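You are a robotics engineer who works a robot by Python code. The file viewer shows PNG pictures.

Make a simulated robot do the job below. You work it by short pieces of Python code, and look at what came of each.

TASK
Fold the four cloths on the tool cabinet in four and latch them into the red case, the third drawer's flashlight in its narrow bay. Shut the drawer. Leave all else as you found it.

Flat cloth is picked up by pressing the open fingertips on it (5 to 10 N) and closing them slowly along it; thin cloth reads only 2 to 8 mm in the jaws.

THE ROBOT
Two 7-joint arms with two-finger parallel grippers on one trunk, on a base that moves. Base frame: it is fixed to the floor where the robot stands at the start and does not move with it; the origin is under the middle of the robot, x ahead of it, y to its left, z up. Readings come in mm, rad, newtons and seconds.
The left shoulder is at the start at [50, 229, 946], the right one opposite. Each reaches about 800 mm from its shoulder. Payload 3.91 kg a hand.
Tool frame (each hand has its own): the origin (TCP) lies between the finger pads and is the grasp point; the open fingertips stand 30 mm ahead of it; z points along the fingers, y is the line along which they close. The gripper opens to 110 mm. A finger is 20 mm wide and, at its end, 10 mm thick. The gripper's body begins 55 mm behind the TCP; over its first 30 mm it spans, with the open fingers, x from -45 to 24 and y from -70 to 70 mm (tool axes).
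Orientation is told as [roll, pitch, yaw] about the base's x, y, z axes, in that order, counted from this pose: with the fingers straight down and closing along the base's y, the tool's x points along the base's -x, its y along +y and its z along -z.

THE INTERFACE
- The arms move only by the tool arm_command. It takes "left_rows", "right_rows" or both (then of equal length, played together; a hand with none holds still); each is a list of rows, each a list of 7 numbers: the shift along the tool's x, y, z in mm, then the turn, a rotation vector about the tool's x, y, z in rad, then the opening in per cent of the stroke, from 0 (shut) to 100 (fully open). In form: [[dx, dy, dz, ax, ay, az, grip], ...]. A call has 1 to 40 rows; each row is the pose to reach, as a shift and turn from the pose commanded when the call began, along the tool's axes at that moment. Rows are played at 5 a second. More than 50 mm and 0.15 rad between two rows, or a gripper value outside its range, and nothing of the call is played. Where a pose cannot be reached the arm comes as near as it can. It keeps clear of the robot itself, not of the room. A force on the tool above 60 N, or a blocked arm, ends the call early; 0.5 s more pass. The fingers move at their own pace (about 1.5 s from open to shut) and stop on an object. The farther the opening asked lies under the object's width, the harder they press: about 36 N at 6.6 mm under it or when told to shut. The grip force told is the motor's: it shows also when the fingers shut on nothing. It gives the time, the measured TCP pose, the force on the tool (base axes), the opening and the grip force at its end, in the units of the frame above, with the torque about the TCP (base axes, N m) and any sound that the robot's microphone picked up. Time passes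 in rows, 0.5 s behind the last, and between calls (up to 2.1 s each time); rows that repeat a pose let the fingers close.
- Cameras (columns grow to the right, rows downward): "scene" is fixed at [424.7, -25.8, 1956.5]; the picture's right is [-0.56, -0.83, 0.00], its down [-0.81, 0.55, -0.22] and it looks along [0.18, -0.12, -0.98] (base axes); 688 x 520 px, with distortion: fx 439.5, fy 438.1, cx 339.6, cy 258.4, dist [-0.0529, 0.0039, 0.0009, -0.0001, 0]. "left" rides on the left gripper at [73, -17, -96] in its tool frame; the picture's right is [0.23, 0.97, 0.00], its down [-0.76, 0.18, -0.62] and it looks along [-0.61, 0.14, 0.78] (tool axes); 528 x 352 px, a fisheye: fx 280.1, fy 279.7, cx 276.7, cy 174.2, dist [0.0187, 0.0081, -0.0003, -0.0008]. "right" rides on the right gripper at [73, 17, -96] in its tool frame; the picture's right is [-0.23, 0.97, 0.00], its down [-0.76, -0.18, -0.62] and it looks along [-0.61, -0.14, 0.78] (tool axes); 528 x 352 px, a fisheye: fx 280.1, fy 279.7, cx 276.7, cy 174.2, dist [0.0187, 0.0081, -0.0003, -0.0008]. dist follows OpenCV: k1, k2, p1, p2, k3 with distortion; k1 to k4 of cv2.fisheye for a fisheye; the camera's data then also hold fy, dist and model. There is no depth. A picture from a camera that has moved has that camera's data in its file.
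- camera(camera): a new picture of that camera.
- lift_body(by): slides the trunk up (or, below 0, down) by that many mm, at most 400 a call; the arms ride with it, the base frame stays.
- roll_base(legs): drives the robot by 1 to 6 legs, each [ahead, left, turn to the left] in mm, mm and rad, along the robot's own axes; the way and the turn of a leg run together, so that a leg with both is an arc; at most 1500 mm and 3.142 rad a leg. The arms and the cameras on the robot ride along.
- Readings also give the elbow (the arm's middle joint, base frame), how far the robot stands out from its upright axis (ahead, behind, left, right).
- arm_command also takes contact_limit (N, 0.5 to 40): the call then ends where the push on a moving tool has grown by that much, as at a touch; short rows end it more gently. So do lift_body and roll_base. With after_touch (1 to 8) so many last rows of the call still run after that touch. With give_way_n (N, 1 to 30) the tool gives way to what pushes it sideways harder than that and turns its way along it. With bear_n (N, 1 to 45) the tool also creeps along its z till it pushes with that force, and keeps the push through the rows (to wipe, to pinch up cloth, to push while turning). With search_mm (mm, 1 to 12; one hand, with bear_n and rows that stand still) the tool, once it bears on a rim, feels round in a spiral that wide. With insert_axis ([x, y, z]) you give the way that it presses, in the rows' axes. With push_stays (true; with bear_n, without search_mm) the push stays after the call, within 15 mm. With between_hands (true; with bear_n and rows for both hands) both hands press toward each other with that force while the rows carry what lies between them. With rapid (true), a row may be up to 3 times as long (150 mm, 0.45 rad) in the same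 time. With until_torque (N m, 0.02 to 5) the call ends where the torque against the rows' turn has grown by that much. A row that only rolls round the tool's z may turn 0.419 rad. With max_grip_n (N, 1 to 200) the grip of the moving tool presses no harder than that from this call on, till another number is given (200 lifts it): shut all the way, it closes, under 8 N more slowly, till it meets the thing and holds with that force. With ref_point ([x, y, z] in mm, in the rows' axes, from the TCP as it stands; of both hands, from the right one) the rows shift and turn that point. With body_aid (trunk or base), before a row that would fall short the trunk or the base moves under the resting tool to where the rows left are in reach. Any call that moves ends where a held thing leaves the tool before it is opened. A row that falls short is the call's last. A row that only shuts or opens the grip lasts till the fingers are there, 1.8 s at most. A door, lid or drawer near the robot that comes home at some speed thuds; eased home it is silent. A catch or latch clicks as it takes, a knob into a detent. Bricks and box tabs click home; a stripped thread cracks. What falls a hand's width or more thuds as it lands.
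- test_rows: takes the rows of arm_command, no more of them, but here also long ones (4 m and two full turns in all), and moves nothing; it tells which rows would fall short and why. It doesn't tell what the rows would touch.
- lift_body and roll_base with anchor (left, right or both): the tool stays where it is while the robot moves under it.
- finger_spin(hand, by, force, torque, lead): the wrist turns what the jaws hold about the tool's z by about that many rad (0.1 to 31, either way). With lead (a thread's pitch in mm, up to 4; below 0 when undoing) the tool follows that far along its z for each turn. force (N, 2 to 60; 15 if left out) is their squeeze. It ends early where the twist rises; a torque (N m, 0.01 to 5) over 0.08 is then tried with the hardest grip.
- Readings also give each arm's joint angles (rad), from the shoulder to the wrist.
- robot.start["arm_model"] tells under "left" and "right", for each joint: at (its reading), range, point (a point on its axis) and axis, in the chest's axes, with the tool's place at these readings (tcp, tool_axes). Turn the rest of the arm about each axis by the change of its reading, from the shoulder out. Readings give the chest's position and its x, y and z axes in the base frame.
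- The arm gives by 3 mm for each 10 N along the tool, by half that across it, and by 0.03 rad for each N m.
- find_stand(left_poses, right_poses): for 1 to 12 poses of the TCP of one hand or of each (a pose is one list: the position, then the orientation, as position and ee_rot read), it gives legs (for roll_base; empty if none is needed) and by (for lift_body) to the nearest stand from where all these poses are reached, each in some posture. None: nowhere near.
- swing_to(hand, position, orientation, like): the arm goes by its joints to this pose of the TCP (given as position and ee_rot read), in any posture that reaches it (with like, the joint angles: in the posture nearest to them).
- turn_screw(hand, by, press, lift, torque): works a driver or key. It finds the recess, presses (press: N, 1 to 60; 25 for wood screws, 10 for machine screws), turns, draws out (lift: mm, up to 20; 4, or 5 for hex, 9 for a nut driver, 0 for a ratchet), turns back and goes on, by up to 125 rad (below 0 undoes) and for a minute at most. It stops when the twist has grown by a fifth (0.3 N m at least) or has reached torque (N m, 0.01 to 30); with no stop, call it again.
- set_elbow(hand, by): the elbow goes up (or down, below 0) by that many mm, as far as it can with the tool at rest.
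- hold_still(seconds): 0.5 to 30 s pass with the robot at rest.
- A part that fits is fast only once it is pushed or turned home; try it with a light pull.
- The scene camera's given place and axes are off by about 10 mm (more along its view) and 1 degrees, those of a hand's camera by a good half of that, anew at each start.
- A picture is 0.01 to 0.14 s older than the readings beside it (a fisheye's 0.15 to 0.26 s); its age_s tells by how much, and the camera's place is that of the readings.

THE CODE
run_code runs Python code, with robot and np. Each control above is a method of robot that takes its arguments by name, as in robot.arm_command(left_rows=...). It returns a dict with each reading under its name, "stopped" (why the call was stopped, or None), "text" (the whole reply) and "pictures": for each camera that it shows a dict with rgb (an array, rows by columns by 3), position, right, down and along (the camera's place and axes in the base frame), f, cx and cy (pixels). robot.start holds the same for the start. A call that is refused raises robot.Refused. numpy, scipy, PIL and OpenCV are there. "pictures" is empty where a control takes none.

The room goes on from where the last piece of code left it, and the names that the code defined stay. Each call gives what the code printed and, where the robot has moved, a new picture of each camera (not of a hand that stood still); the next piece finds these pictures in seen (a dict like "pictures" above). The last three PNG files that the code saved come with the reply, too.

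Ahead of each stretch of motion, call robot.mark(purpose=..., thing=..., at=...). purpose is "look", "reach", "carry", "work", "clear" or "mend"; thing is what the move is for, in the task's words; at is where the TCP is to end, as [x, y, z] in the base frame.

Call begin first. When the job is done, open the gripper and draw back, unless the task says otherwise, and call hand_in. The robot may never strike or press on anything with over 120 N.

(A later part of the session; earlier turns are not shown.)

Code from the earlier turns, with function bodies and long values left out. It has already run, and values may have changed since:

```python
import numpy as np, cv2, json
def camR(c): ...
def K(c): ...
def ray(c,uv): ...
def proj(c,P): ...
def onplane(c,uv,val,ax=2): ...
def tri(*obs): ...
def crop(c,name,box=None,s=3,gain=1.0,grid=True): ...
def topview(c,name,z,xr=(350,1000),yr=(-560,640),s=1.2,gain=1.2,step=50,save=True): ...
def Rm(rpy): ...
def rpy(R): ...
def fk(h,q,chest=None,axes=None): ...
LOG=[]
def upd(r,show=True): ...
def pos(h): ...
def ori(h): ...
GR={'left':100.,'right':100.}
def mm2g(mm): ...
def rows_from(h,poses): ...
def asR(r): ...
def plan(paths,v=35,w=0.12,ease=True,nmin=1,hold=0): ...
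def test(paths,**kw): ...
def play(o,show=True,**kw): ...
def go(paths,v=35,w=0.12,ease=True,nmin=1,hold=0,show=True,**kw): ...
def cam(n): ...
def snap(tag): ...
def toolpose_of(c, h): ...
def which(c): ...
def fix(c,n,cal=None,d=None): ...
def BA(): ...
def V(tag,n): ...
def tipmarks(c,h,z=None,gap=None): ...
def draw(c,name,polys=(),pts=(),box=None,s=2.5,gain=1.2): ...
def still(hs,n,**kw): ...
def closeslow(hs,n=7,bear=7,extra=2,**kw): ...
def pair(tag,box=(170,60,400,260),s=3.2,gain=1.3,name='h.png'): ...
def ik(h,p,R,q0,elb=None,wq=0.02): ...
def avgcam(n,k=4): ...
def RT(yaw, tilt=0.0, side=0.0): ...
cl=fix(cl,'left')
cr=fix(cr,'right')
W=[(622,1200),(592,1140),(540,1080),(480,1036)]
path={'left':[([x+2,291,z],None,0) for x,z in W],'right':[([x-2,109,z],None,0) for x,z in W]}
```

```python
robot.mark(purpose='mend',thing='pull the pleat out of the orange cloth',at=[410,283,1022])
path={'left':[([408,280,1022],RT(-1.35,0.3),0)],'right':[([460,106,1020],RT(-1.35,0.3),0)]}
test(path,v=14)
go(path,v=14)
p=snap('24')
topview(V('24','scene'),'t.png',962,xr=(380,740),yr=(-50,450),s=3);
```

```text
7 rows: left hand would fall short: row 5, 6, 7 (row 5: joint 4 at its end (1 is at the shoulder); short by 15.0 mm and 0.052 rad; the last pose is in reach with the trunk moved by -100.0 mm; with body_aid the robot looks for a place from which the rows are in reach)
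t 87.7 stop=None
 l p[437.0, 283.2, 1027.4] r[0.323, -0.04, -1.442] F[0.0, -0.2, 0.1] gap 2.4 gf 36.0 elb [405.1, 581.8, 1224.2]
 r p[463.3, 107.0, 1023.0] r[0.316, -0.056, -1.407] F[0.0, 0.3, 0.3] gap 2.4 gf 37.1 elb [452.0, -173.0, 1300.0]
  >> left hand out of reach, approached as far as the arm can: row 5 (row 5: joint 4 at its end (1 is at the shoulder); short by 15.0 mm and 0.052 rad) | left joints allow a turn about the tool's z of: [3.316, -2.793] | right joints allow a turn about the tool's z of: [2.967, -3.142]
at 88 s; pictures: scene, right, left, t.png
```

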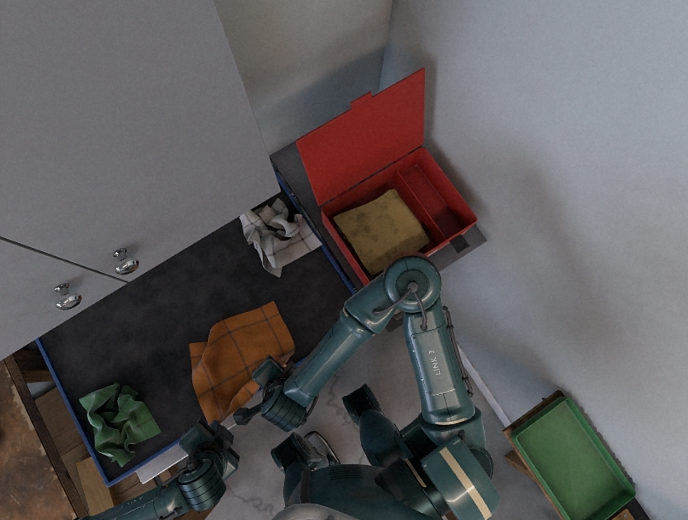

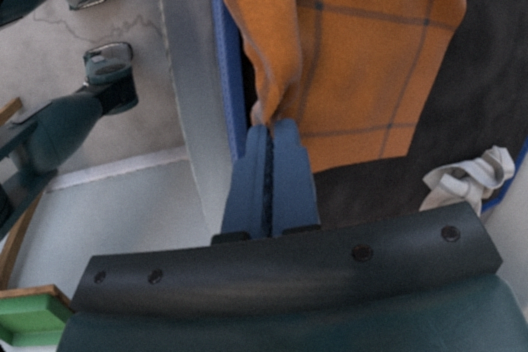

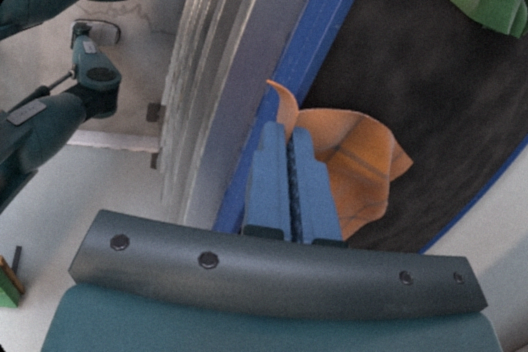

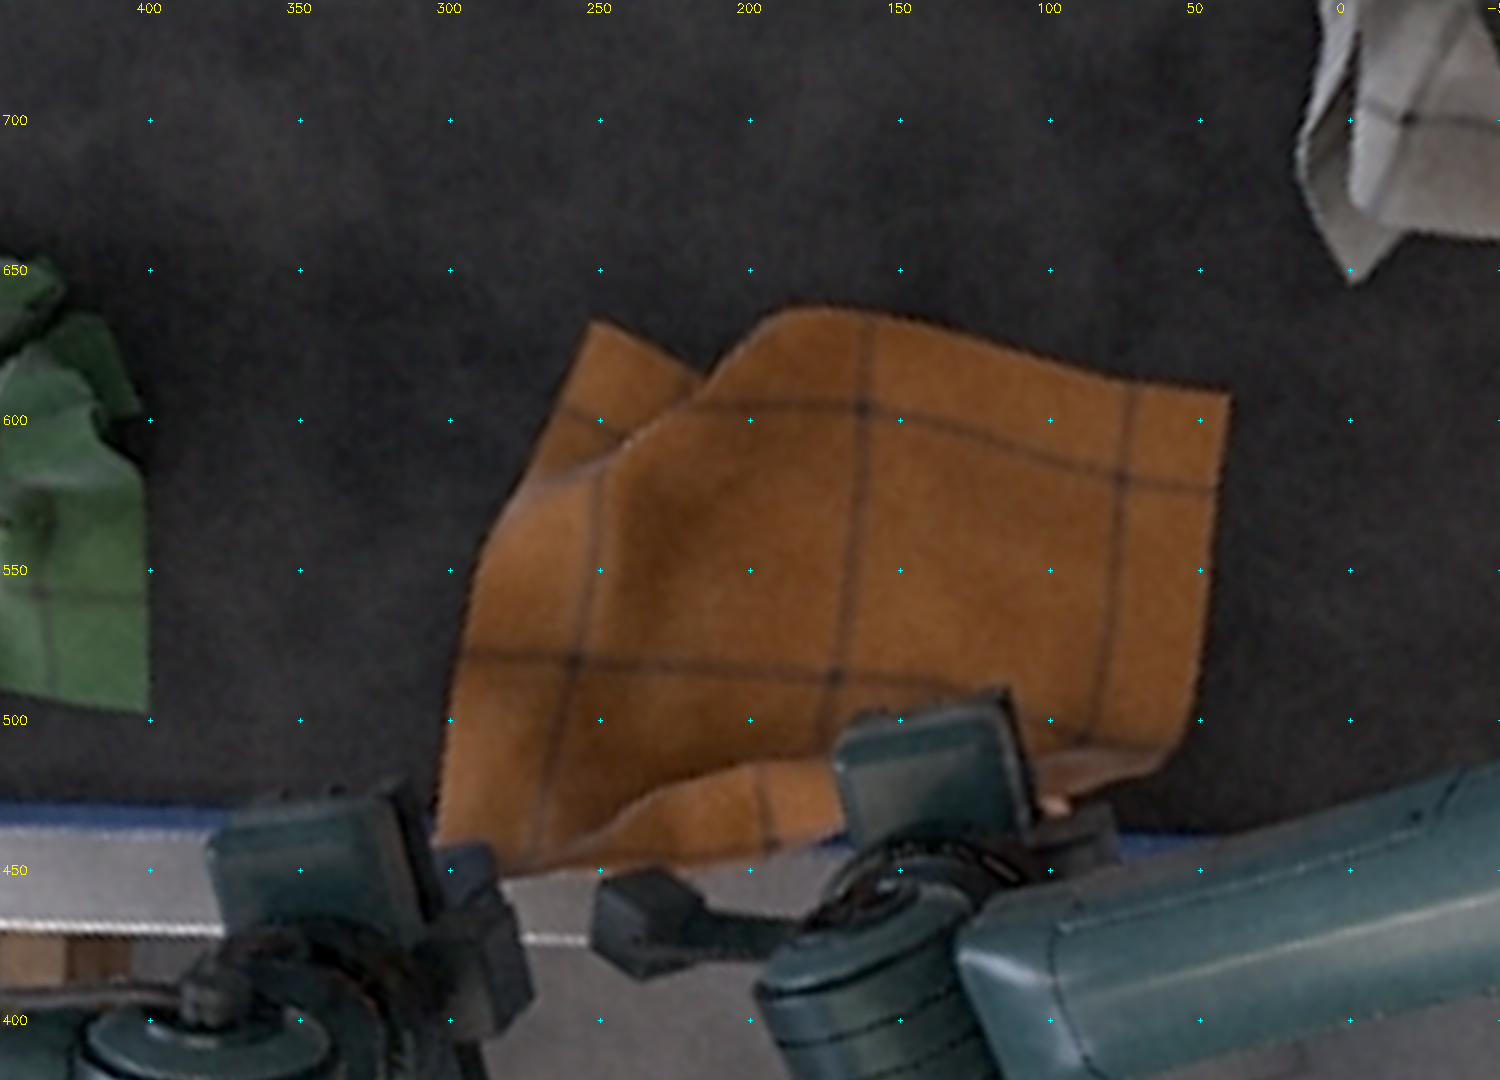

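```python
def safe(paths,**kw):
    pk={k:kw[k] for k in('v','w','ease','nmin','hold') if k in kw}
    o=plan(paths,**pk)
    r=robot.test_rows(**{h+'_rows':rows_from(h,p)[:40] for h,p in o.items()})
    if 'every row is in reach' not in r['text']:
        print('NOT PLAYED:',r['text']);return None
    return play(o,**{k:v for k,v in kw.items() if k not in pk})
robot.mark(purpose='mend',thing='take the orange cloth anew by its two free corners',at=[608,241,992])
o={h:[(pos(h)+[0,0,z],ori(h),g) for z,g in ((0,20),(0,40),(3,40))] for h in('left','right')}
play(o,show=False)
path={'left':[([445,283,1055],RT(-1.45,0.25),None),([530,265,1075],RT(-1.75,0.1),mm2g(32)),([606,241,1030],RT(-2.0),mm2g(29))],
      'right':[([468,107,1052],RT(-1.42,0.25),None),([535,82,1072],RT(-1.58,0.1),mm2g(32)),([590,63,1030],RT(-1.72),mm2g(32))]}
safe(path,v=26)
p=snap('25')
for h in('left','right'): draw(V('25',h),h[0]+'.png',tipmarks(None,h,962),box=(120,0,440,260),s=3)
topview(V('25','scene'),'t.png',962,xr=(380,740),yr=(-50,450),s=2.5);
```

```text
t 91.5 stop=None
 l p[606.4, 240.5, 1029.8] r[0.0, 0.002, -2.004] F[-0.2, 0.1, 0.2] gap 29.7 gf 0.0 elb [455.8, 501.2, 1221.9]
 r p[590.1, 63.0, 1029.2] r[0.002, 0.0, -1.719] F[-0.3, 0.2, 0.3] gap 33.2 gf 0.0 elb [450.9, -198.9, 1267.0]
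  >> left joints allow a turn about the tool's z of: [2.094, -3.84] | right joints allow a turn about the tool's z of: [3.491, -2.618]
at 91 s; pictures: scene, right, left, l.png, r.png, t.png
```

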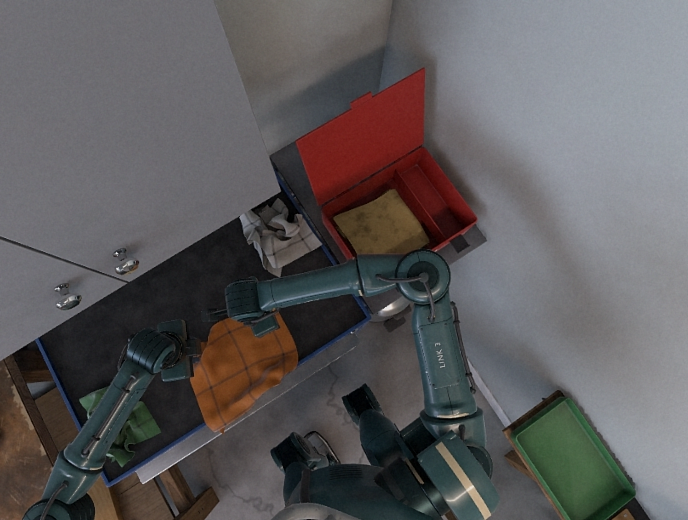

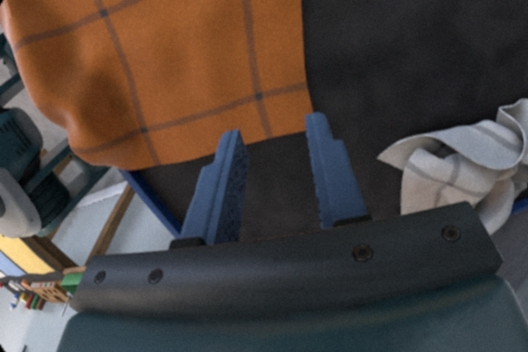

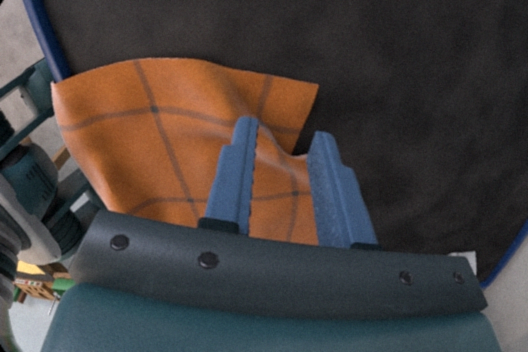

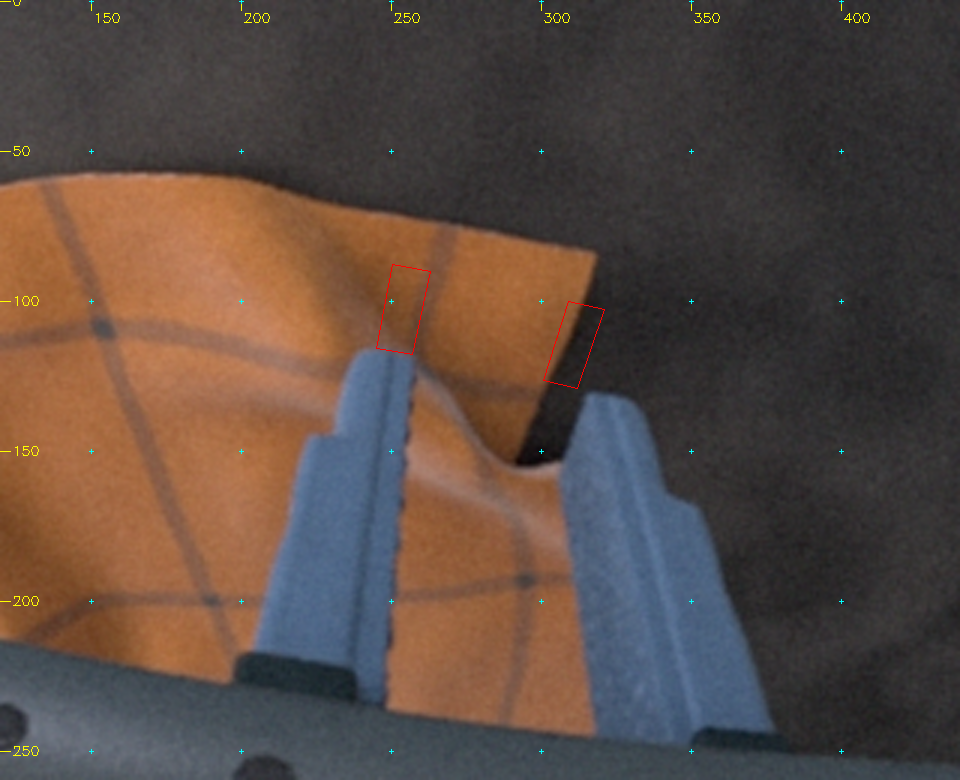

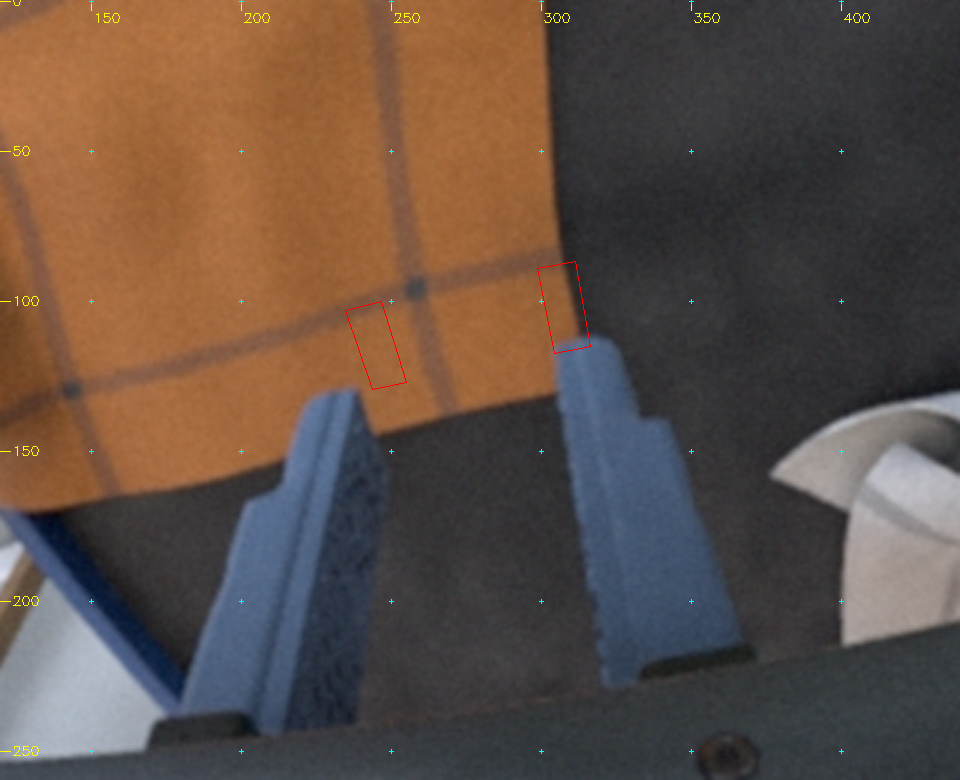

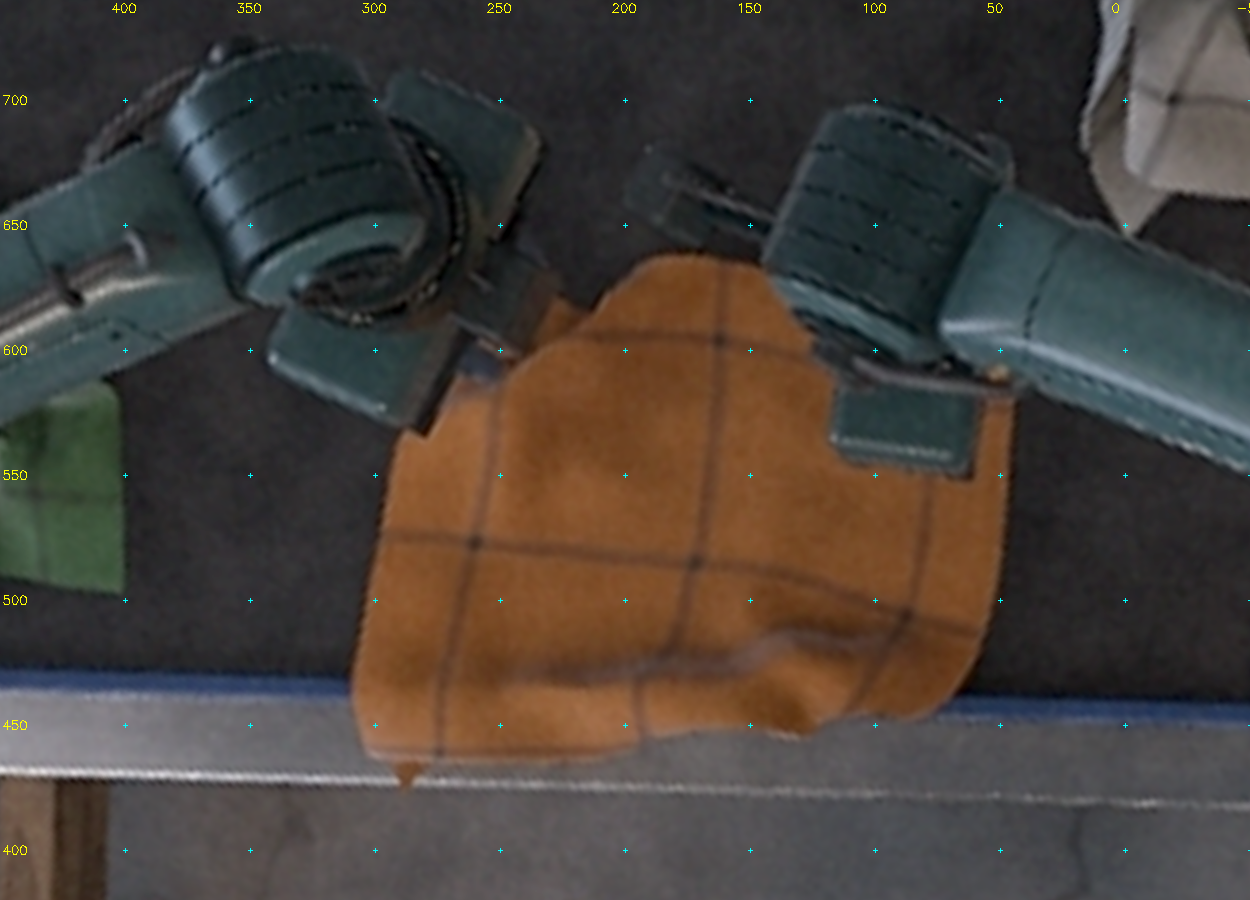

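```python
go({'left':[([602,246,994],None,None)],'right':[([589,62,993],None,None)]},v=13,nmin=3,show=False)
robot.mark(purpose='work',thing='pinch the two far corners of the orange cloth',at=[602,246,991])
still(['left','right'],3,bear_n=7)
r=closeslow(['left','right'],n=3,bear=7,extra=1)
p=snap('26');pair('26')
```

```text
t 94.0 stop=None
 l p[601.5, 246.4, 991.4] r[0.004, 0.003, -2.002] F[0.7, 0.2, 8.2] gap 29.4 gf 0.2 elb [453.9, 506.8, 1202.1]
 r p[588.6, 62.3, 989.7] r[0.0, 0.005, -1.718] F[-0.2, -0.1, 8.3] gap 29.4 gf 0.3 elb [454.8, -199.1, 1246.8]
  >> left joints allow a turn about the tool's z of: [2.094, -3.84] | right joints allow a turn about the tool's z of: [3.316, -2.618]
t 103.8 stop=None
 l p[601.2, 246.2, 991.3] r[0.005, -0.003, -2.0] F[0.4, 0.7, 7.0] gap 0.0 gf 1.6 elb [453.0, 508.0, 1200.9]
 r p[588.7, 62.4, 989.8] r[-0.004, 0.003, -1.717] F[-0.5, -0.8, 8.1] gap 2.4 gf 4.6 elb [454.9, -197.9, 1246.0]
  >> left joints allow a turn about the tool's z of: [2.094, -3.84] | right joints allow a turn about the tool's z of: [3.316, -2.618]
at 104 s; pictures: scene, right, left, h.png
```

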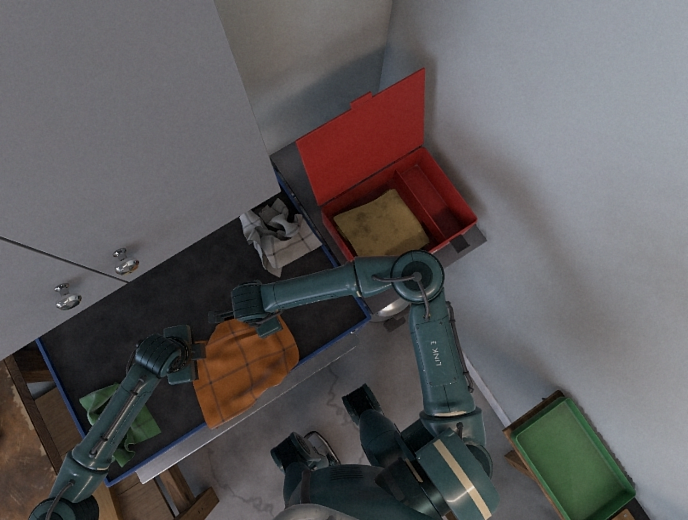

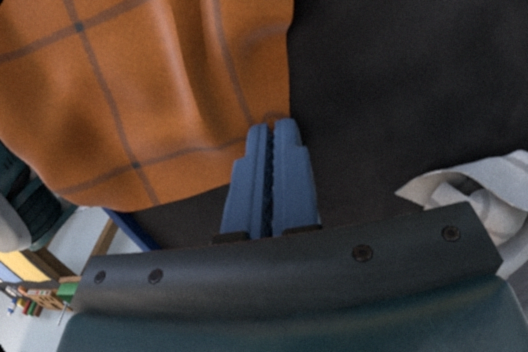

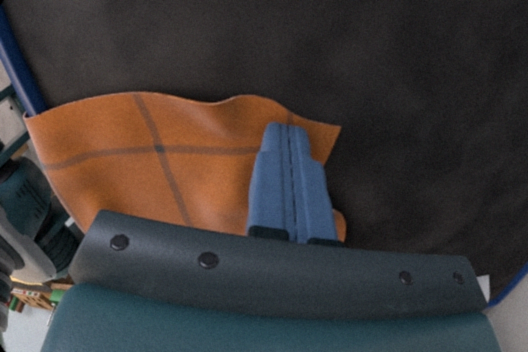

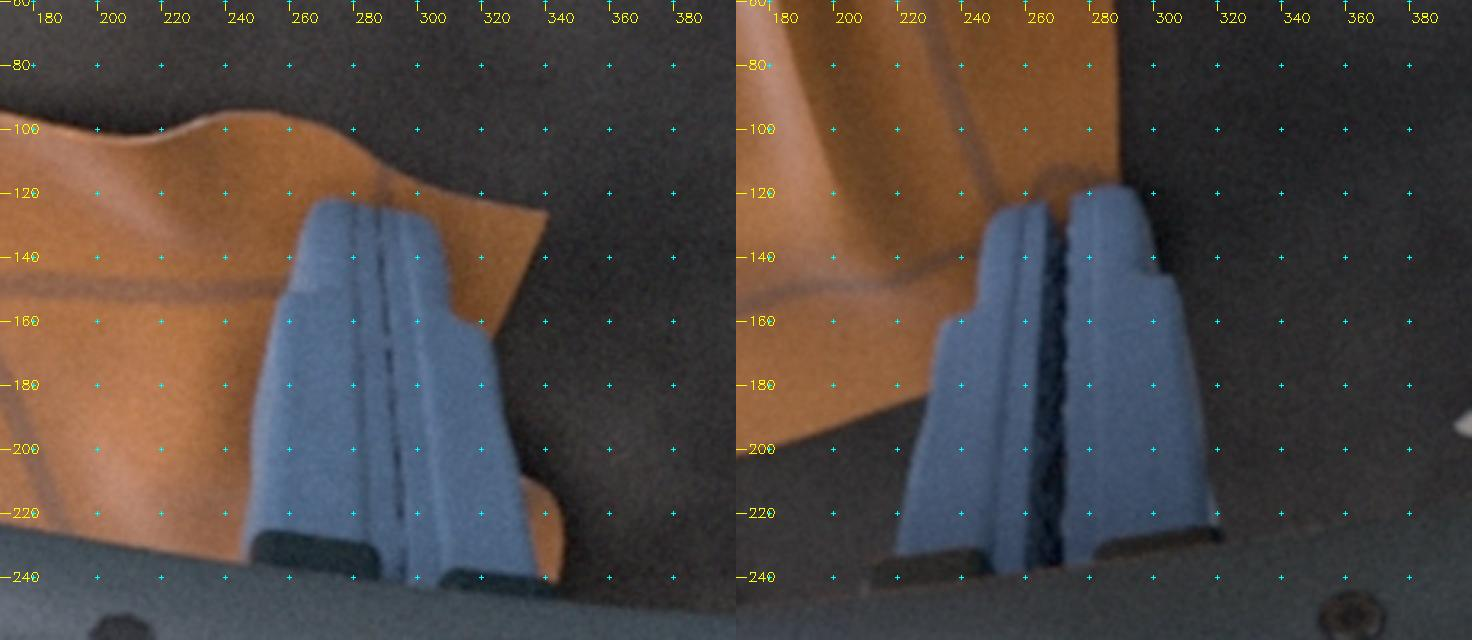

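```python
c=V('26','left')
E=onplane(c,(340.5,126),962);e1=onplane(c,(323,164),962)-E;e2=onplane(c,(300,117),962)-E
e1/=np.linalg.norm(e1);e2/=np.linalg.norm(e2);print(E,e1,e2,np.arctan2(e1[1],e1[0]))
print(r['text'])
robot.mark(purpose='mend',thing='pinch the far left corner of the orange cloth again',at=[610,244,991])
n2=np.array([-e1[1],e1[0],0]);n2*=np.sign(n2@e2)
tgt=E+18*e1+23*n2;print(tgt)
yw=np.arctan2(e1[1],e1[0])
pl=pos('left');pr=pos('right')
o={'left':[(pl+[0,0,7],ori('left'),0),(pl+[0,0,12],ori('left'),15),(np.r_[tgt[:2],1003],Rm([0,0,yw]),mm2g(33)),(np.r_[tgt[:2],1001],Rm([0,0,yw]),mm2g(33))],
   'right':[(pr,ori('right'),0)]*4}
play(o)
p=snap('27')
draw(V('27','left'),'l.png',tipmarks(None,'left',962),box=(160,40,400,240),s=4)
```

```text
[632.011 248.582 962.   ] [-0.46  -0.888  0.   ] [-0.908  0.419  0.   ] -2.0485763589362738
t: 103.8
left_position: [601.2, 246.2, 991.3]
left_ee_rot: [0.005, -0.003, -2.0]
left_wrist_force: [0.4, 0.7, 7.0]
left_mean force: [-0.04, 0.49, 7.08]
left_torque: [0.04, -0.01, -0.02]
left_finger_gap: 0.0
left_finger_force: 1.6
left_joint angles: [1.562, 0.489, -1.632, 1.609, 1.56, -1.499, -0.881]
left_elbow: [453.0, 508.0, 1200.9]
right_position: [588.7, 62.4, 989.8]
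right_ee_rot: [-0.004, 0.003, -1.717]
right_wrist_force: [-0.5, -0.8, 8.1]
right_mean force: [-1.14, 0.07, 7.01]
right_torque: [-0.1, 0.01, 0.01]
right_finger_gap: 2.4
right_finger_force: 4.6
right_joint angles: [1.738, 0.461, -1.871, 1.656, -1.431, 1.333, -0.265]
right_elbow: [454.9, -197.9, 1246.0]
left joints allow a turn about the tool's z of: [2.094, -3.84]
right joints allow a turn about the tool's z of: [3.316, -2.618]
trunk travel left (down, up): [-426.0, 77.0]
robot x, y, heading: [122.0, 149.0, 0.005]
stands out: [540.0, 300.0, 420.0, 420.0]
chest position: [120.0, 150.1, 1204.3]
chest axes: [[1.0, 0.003, 0.0011], [-0.003, 1.0, 0.0], [-0.0011, 0.0, 1.0]]
[603.31  243.173 962.   ]
t 104.9 stop=None
 l p[603.0, 243.5, 998.3] r[-0.002, 0.0, -2.047] F[-0.2, 0.1, 0.1] gap 32.9 gf 0.1 elb [455.1, 504.1, 1202.9]
 r p[588.8, 62.4, 989.8] r[-0.004, 0.003, -1.717] F[-0.8, -1.0, 7.5] gap 2.4 gf 5.1 elb [455.0, -198.1, 1247.1]
  >> left joints allow a turn about the tool's z of: [1.92, -3.84] | right joints allow a turn about the tool's z of: [3.316, -2.618]
at 105 s; pictures: scene, left, l.png
```

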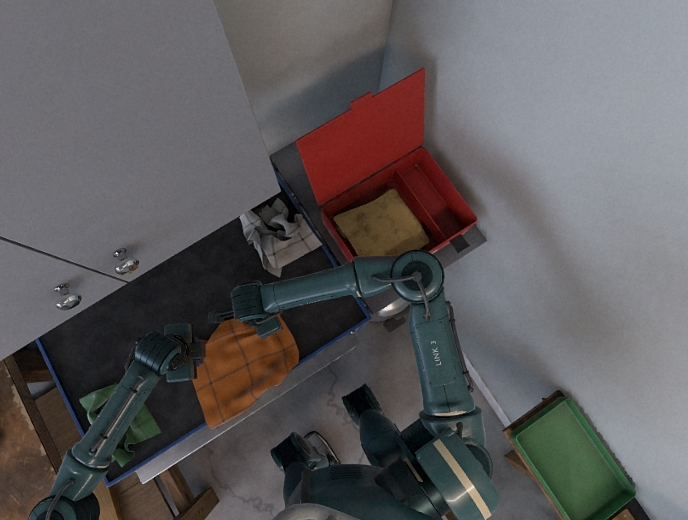

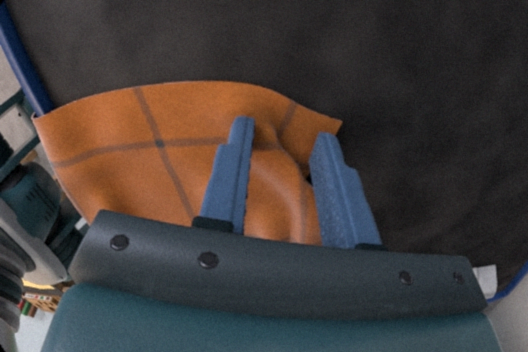

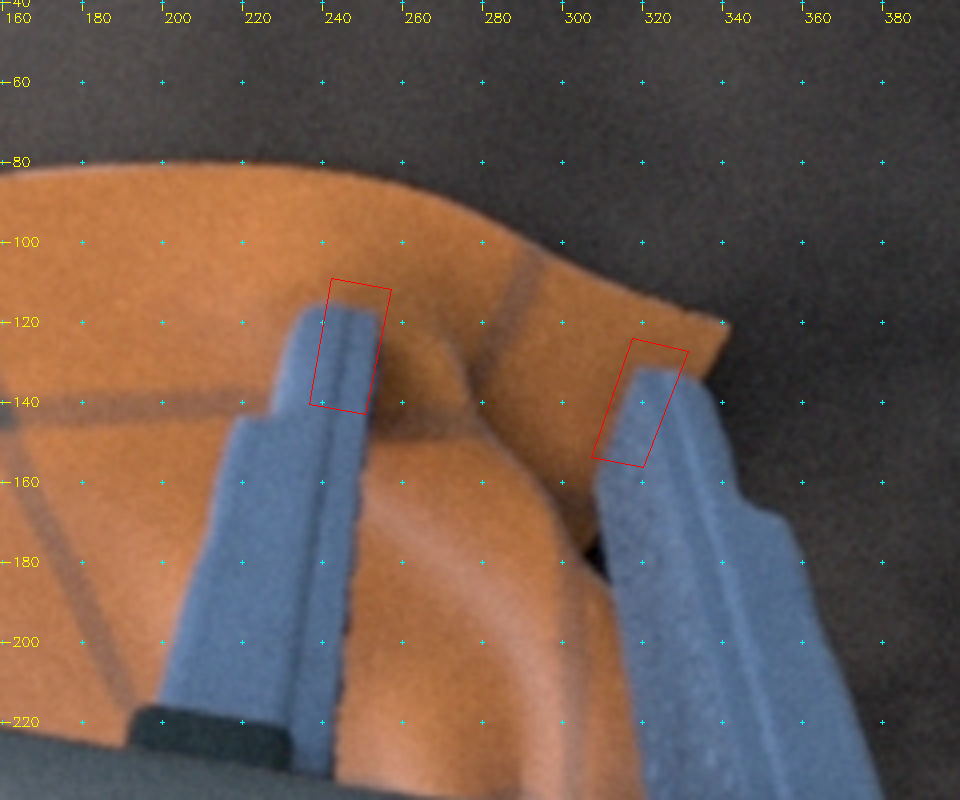

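```python
pl=pos('left');t2=pl-11*e1+2.5*(-n2);print(t2)
R2=Rm([0,0,-2.08])
o={'left':[(pl+[0,0,8],ori('left'),GR['left']),(np.r_[t2[:2],1008],R2,GR['left']),(np.r_[t2[:2],999],R2,GR['left']),(np.r_[t2[:2],993],R2,GR['left'])]}
play(o,show=False)
still(['left'],3,bear_n=8)
p=snap('28')
crop(p['left'],'l.png',box=(160,40,400,240),s=4)
```

```text
[610.278 252.119 998.3  ]
t 106.8 stop=None
 l p[610.8, 251.7, 991.2] r[0.0, 0.0, -2.081] F[-0.3, 0.8, 9.1] gap 32.9 gf 0.5 elb [454.1, 507.1, 1197.9]
 r p[588.7, 62.4, 989.8] r[-0.002, 0.003, -1.717] F[-0.1, -0.8, 7.7] gap 2.4 gf 4.6 elb [455.0, -198.1, 1247.1]
  >> left joints allow a turn about the tool's z of: [1.92, -4.014]
at 107 s; pictures: scene, left, l.png
```

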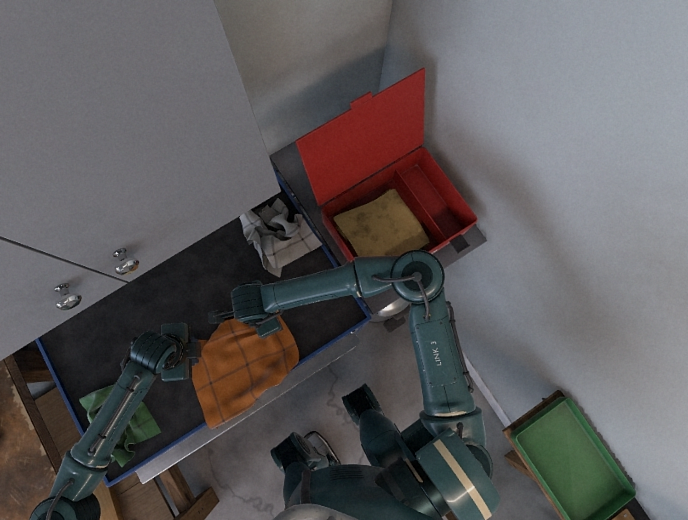

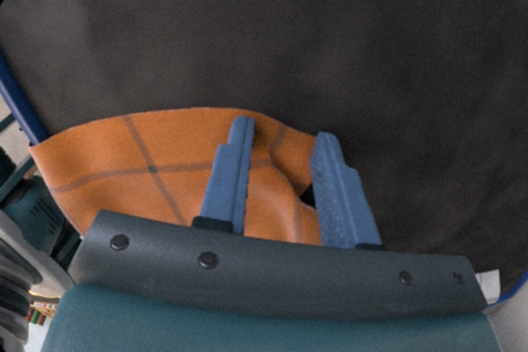

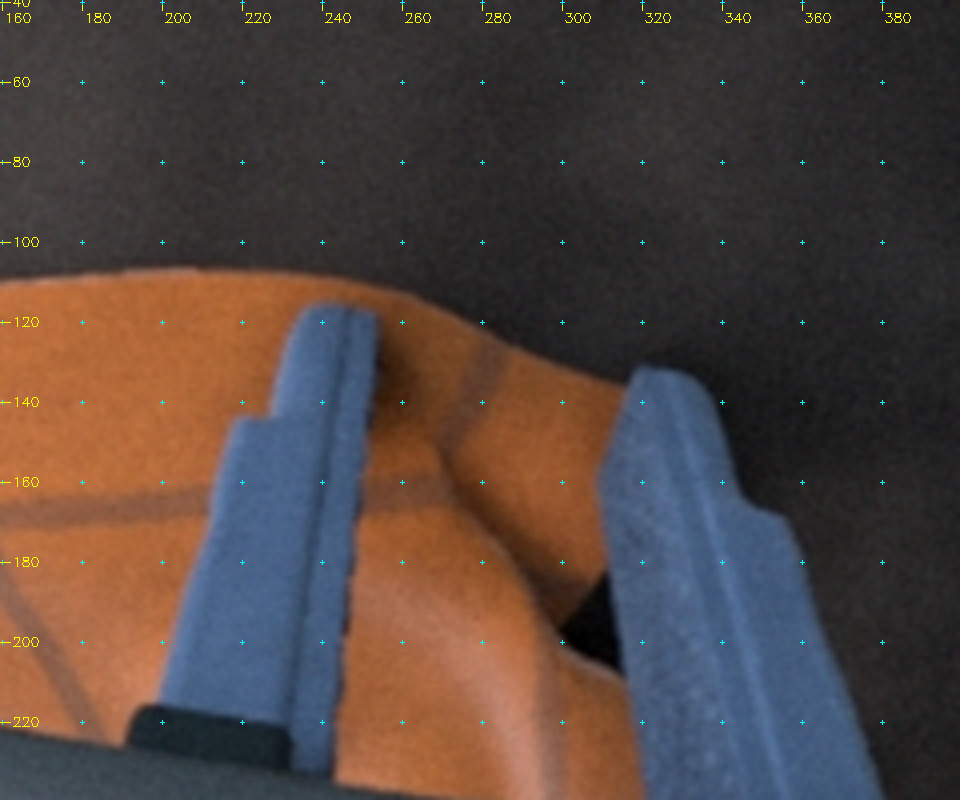

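```python
r=closeslow(['left'],n=4,bear=8,extra=1)
p=snap('29');pair('29')
```

```text
t 108.4 stop=stopped in row 3 (left hand): the held thing left the tool; the commanded pose is now the measured one
 l p[610.9, 251.1, 992.0] r[0.004, -0.002, -2.081] F[-0.1, -0.3, 1.6] gap 8.8 gf 0.3 elb [452.9, 507.0, 1198.0]
 r p[589.3, 63.2, 990.3] r[-0.005, 0.003, -1.717] F[-0.1, 0.1, 1.5] gap 2.4 gf 4.4 elb [455.0, -198.1, 1247.1]
  >> left joints allow a turn about the tool's z of: [1.92, -4.014] | stopped in row 3 (left hand): the held thing left the tool; the commanded pose is now the measured one
at 109 s; pictures: scene, left, h.png
```

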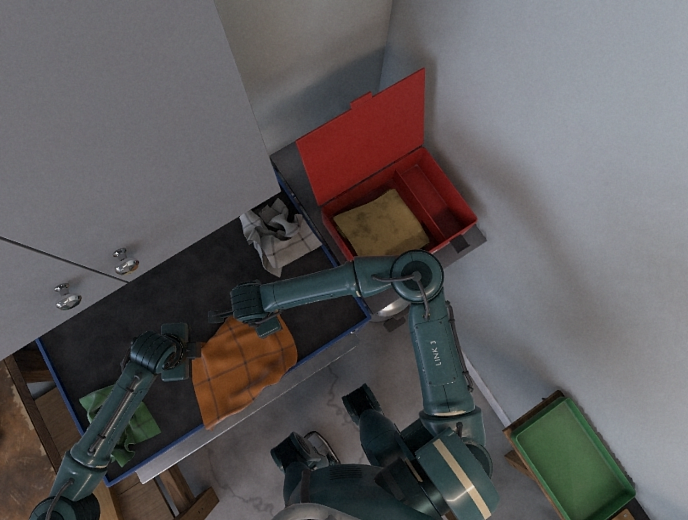

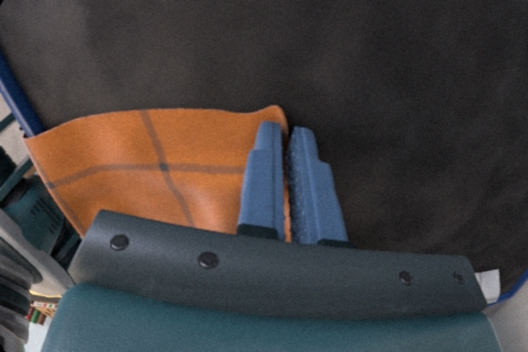

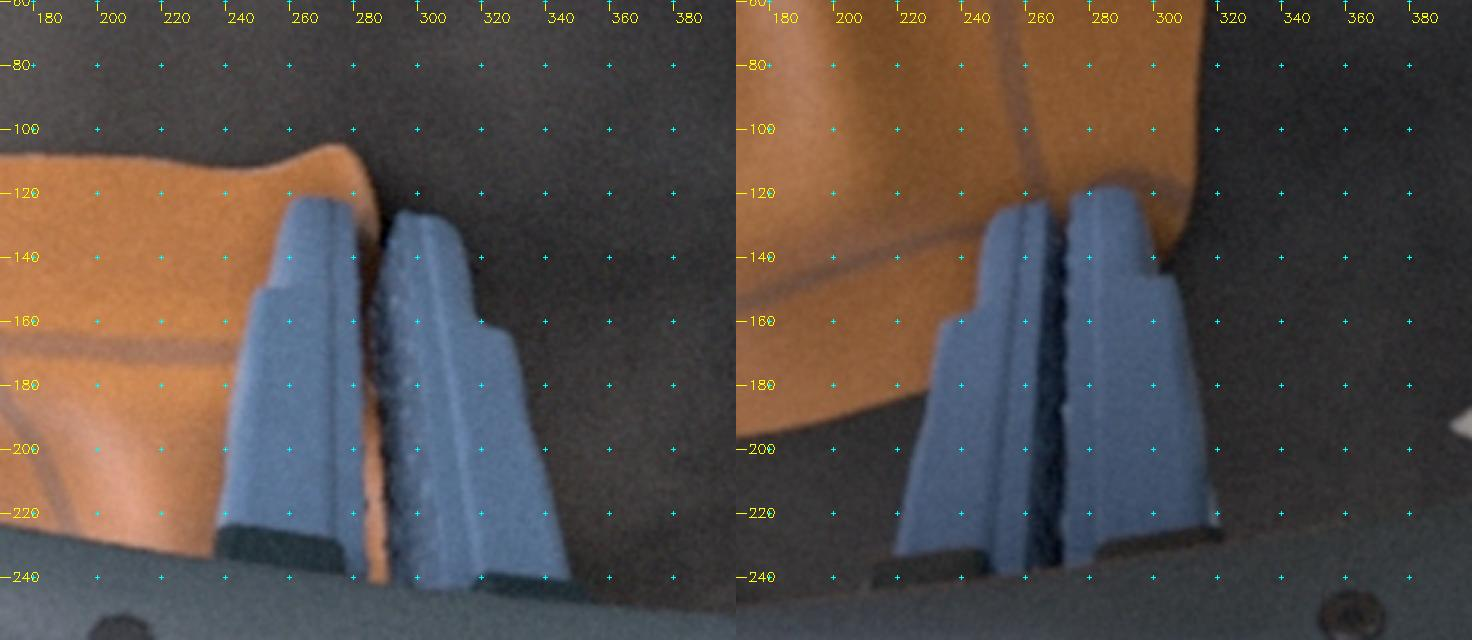

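```python
GR['left']=mm2g(9)
cl=avgcam('left');cr=avgcam('right')
crop(cl,'l.png',box=(20,70,380,260),s=4,gain=1.2)
crop(cr,'r.png',box=(0,0,380,230),s=3.8,gain=1.2)
topview(V('29','scene'),'t.png',962,xr=(380,740),yr=(-50,450),s=2.5);
for L in LOG[-9:]: print(L['t'],L['left_finger_gap'],L['left_finger_force'],L['right_finger_gap'],L['right_finger_force'])
```

```text
89.1 44.4 0.1 43.8 0.1
91.5 29.7 0.0 33.2 0.0
92.8 29.7 0.1 33.2 0.1
94.0 29.4 0.2 29.4 0.3
103.8 0.0 1.6 2.4 4.6
104.9 32.9 0.1 2.4 5.1
106.0 32.9 0.1 2.4 4.5
106.8 32.9 0.5 2.4 4.6
108.4 8.8 0.3 2.4 4.4
at 109 s; pictures: l.png, r.png, t.png
```

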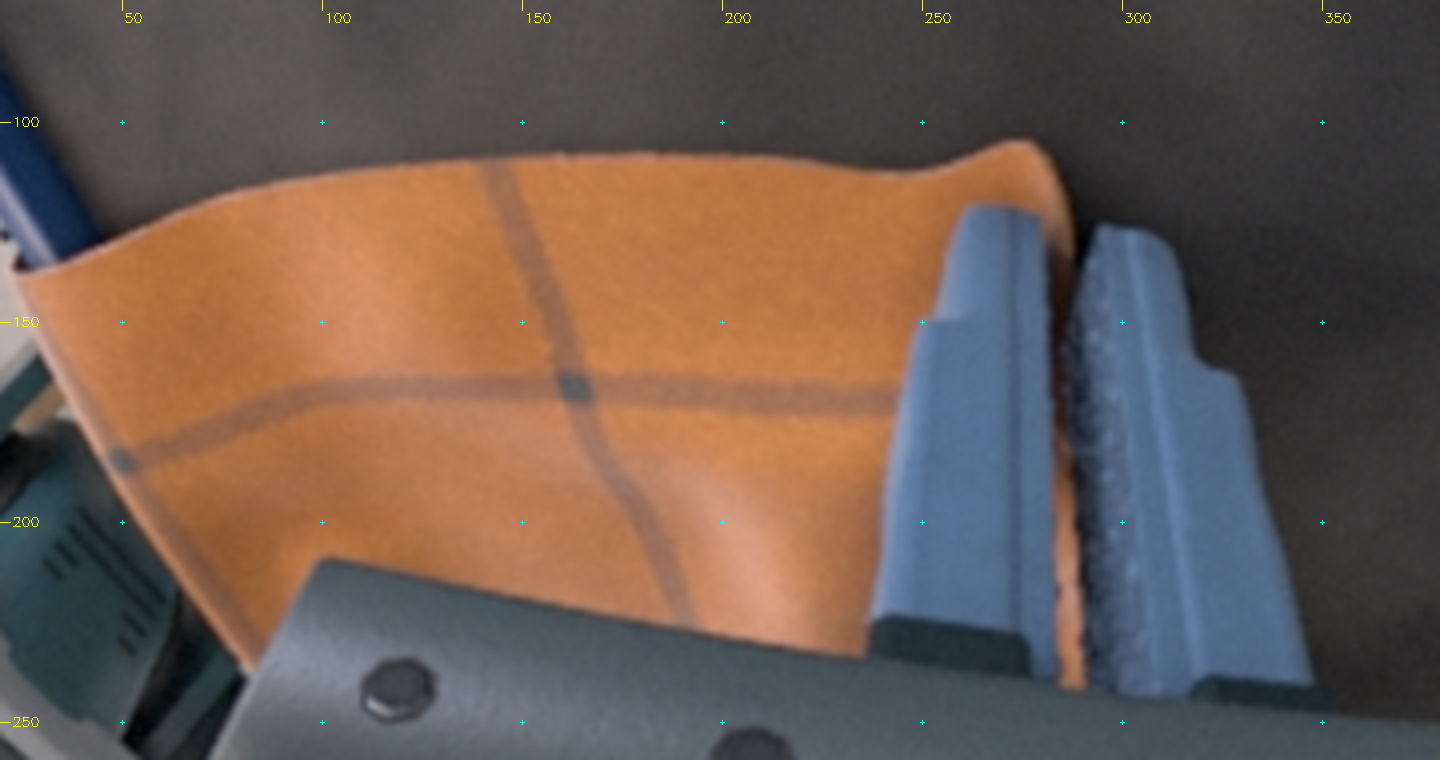

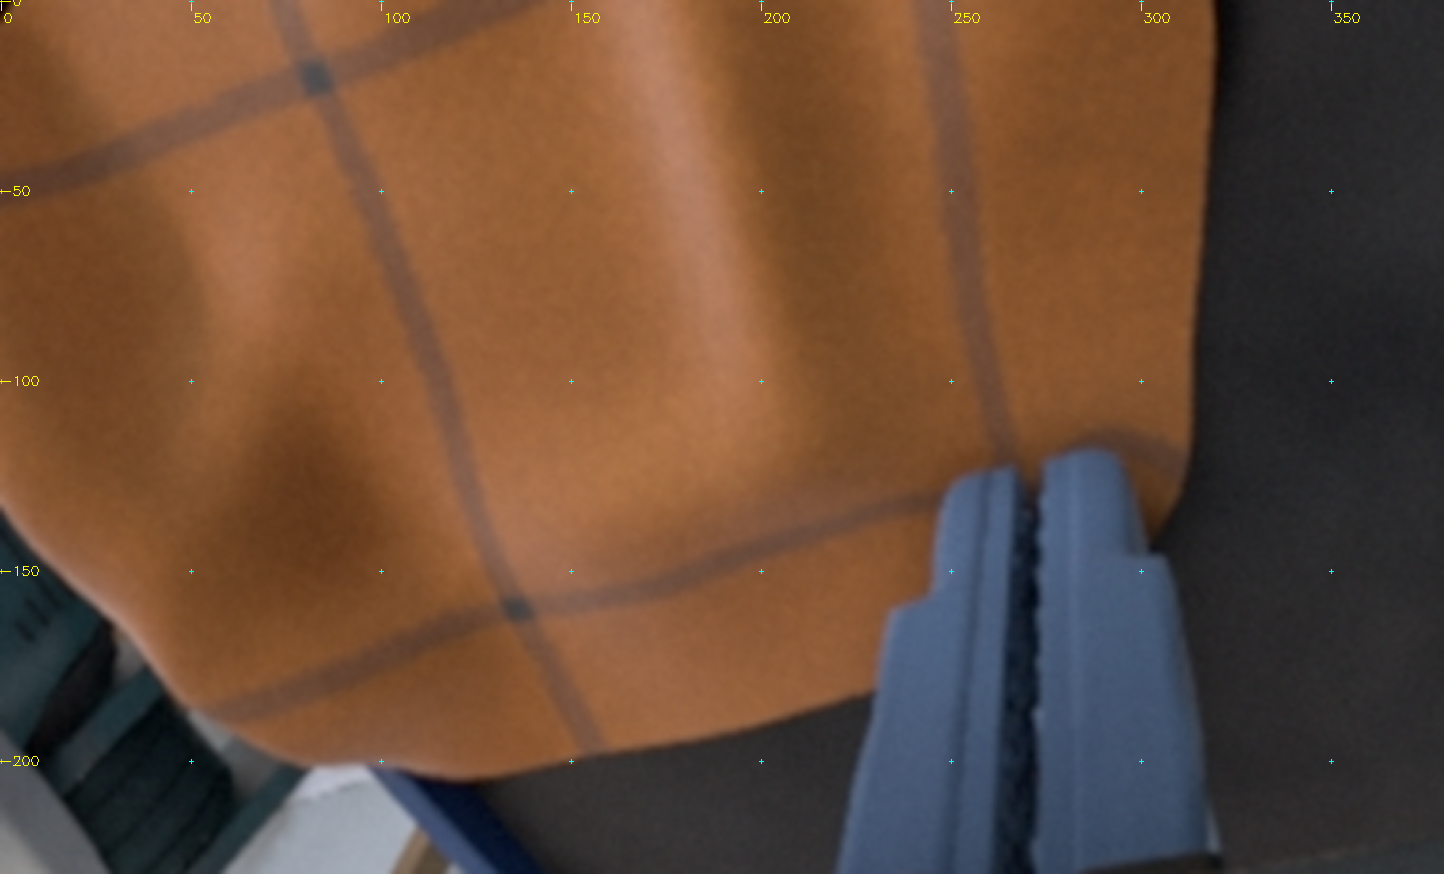

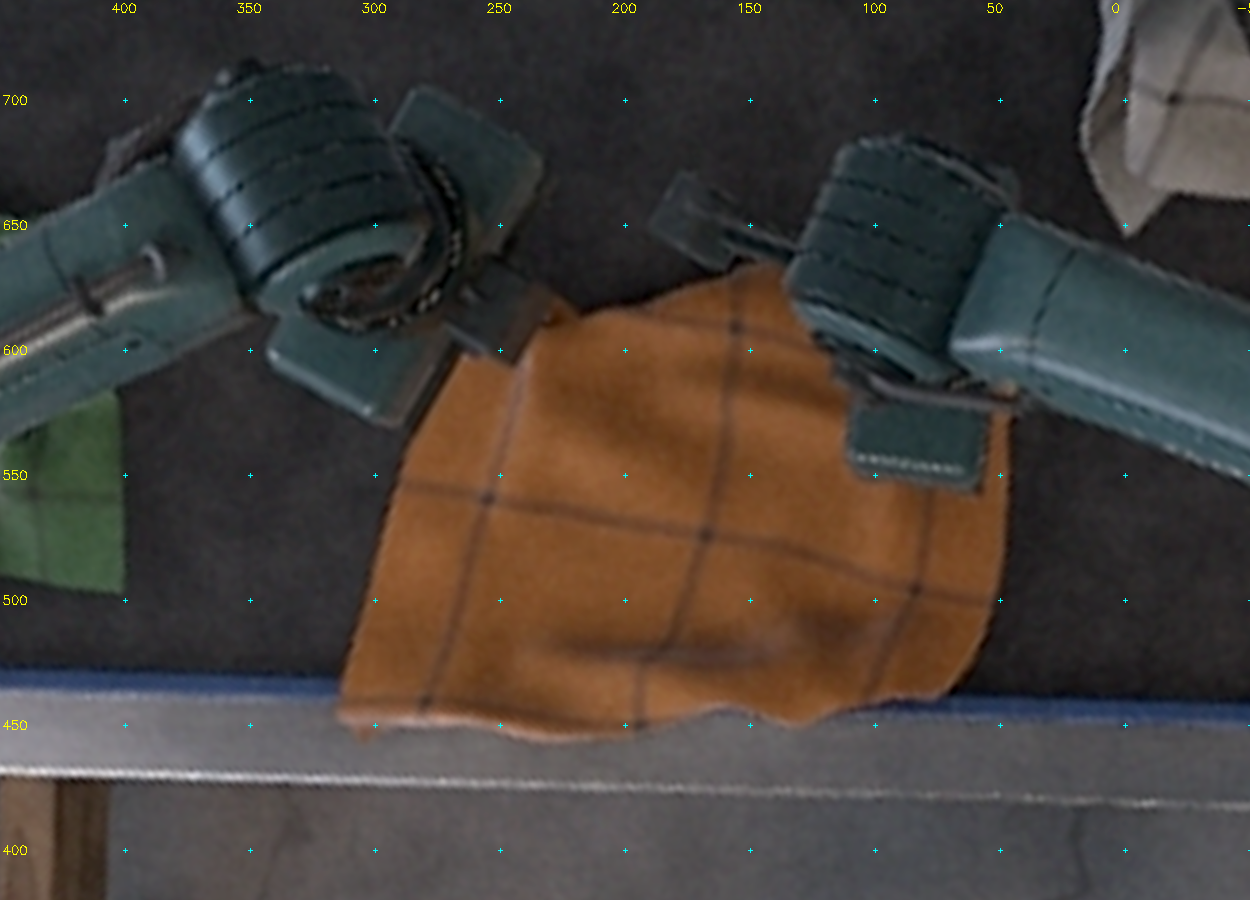

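```python
robot.mark(purpose='mend',thing='free the far left corner of the orange cloth',at=[605,255,1040])
pl=pos('left');pr=pos('right')
safe({'left':[(pl+[0,0,12],None,mm2g(9)),(pl+[-4,6,48],None,mm2g(42))],'right':[(pr+[0,0,8],None,0),(pr+[0,-3,30],None,0)]},v=14)
p=snap('30')
pair('30',box=(100,0,420,260),s=2.4)
topview(V('30','scene'),'t.png',962,xr=(380,740),yr=(-50,450),s=2.5);
```

```text
t 110.0 stop=None
 l p[606.5, 257.2, 1039.3] r[0.004, -0.002, -2.081] F[-0.3, -0.1, 0.0] gap 42.0 gf 0.0 elb [450.1, 514.0, 1217.8]
 r p[589.1, 59.4, 1020.0] r[-0.004, 0.003, -1.719] F[-0.3, 0.2, 0.1] gap 2.4 gf 4.3 elb [451.1, -202.9, 1260.1]
  >> left joints allow a turn about the tool's z of: [1.92, -4.014] | right joints allow a turn about the tool's z of: [3.316, -2.618]
at 110 s; pictures: scene, right, left, h.png, t.png
```

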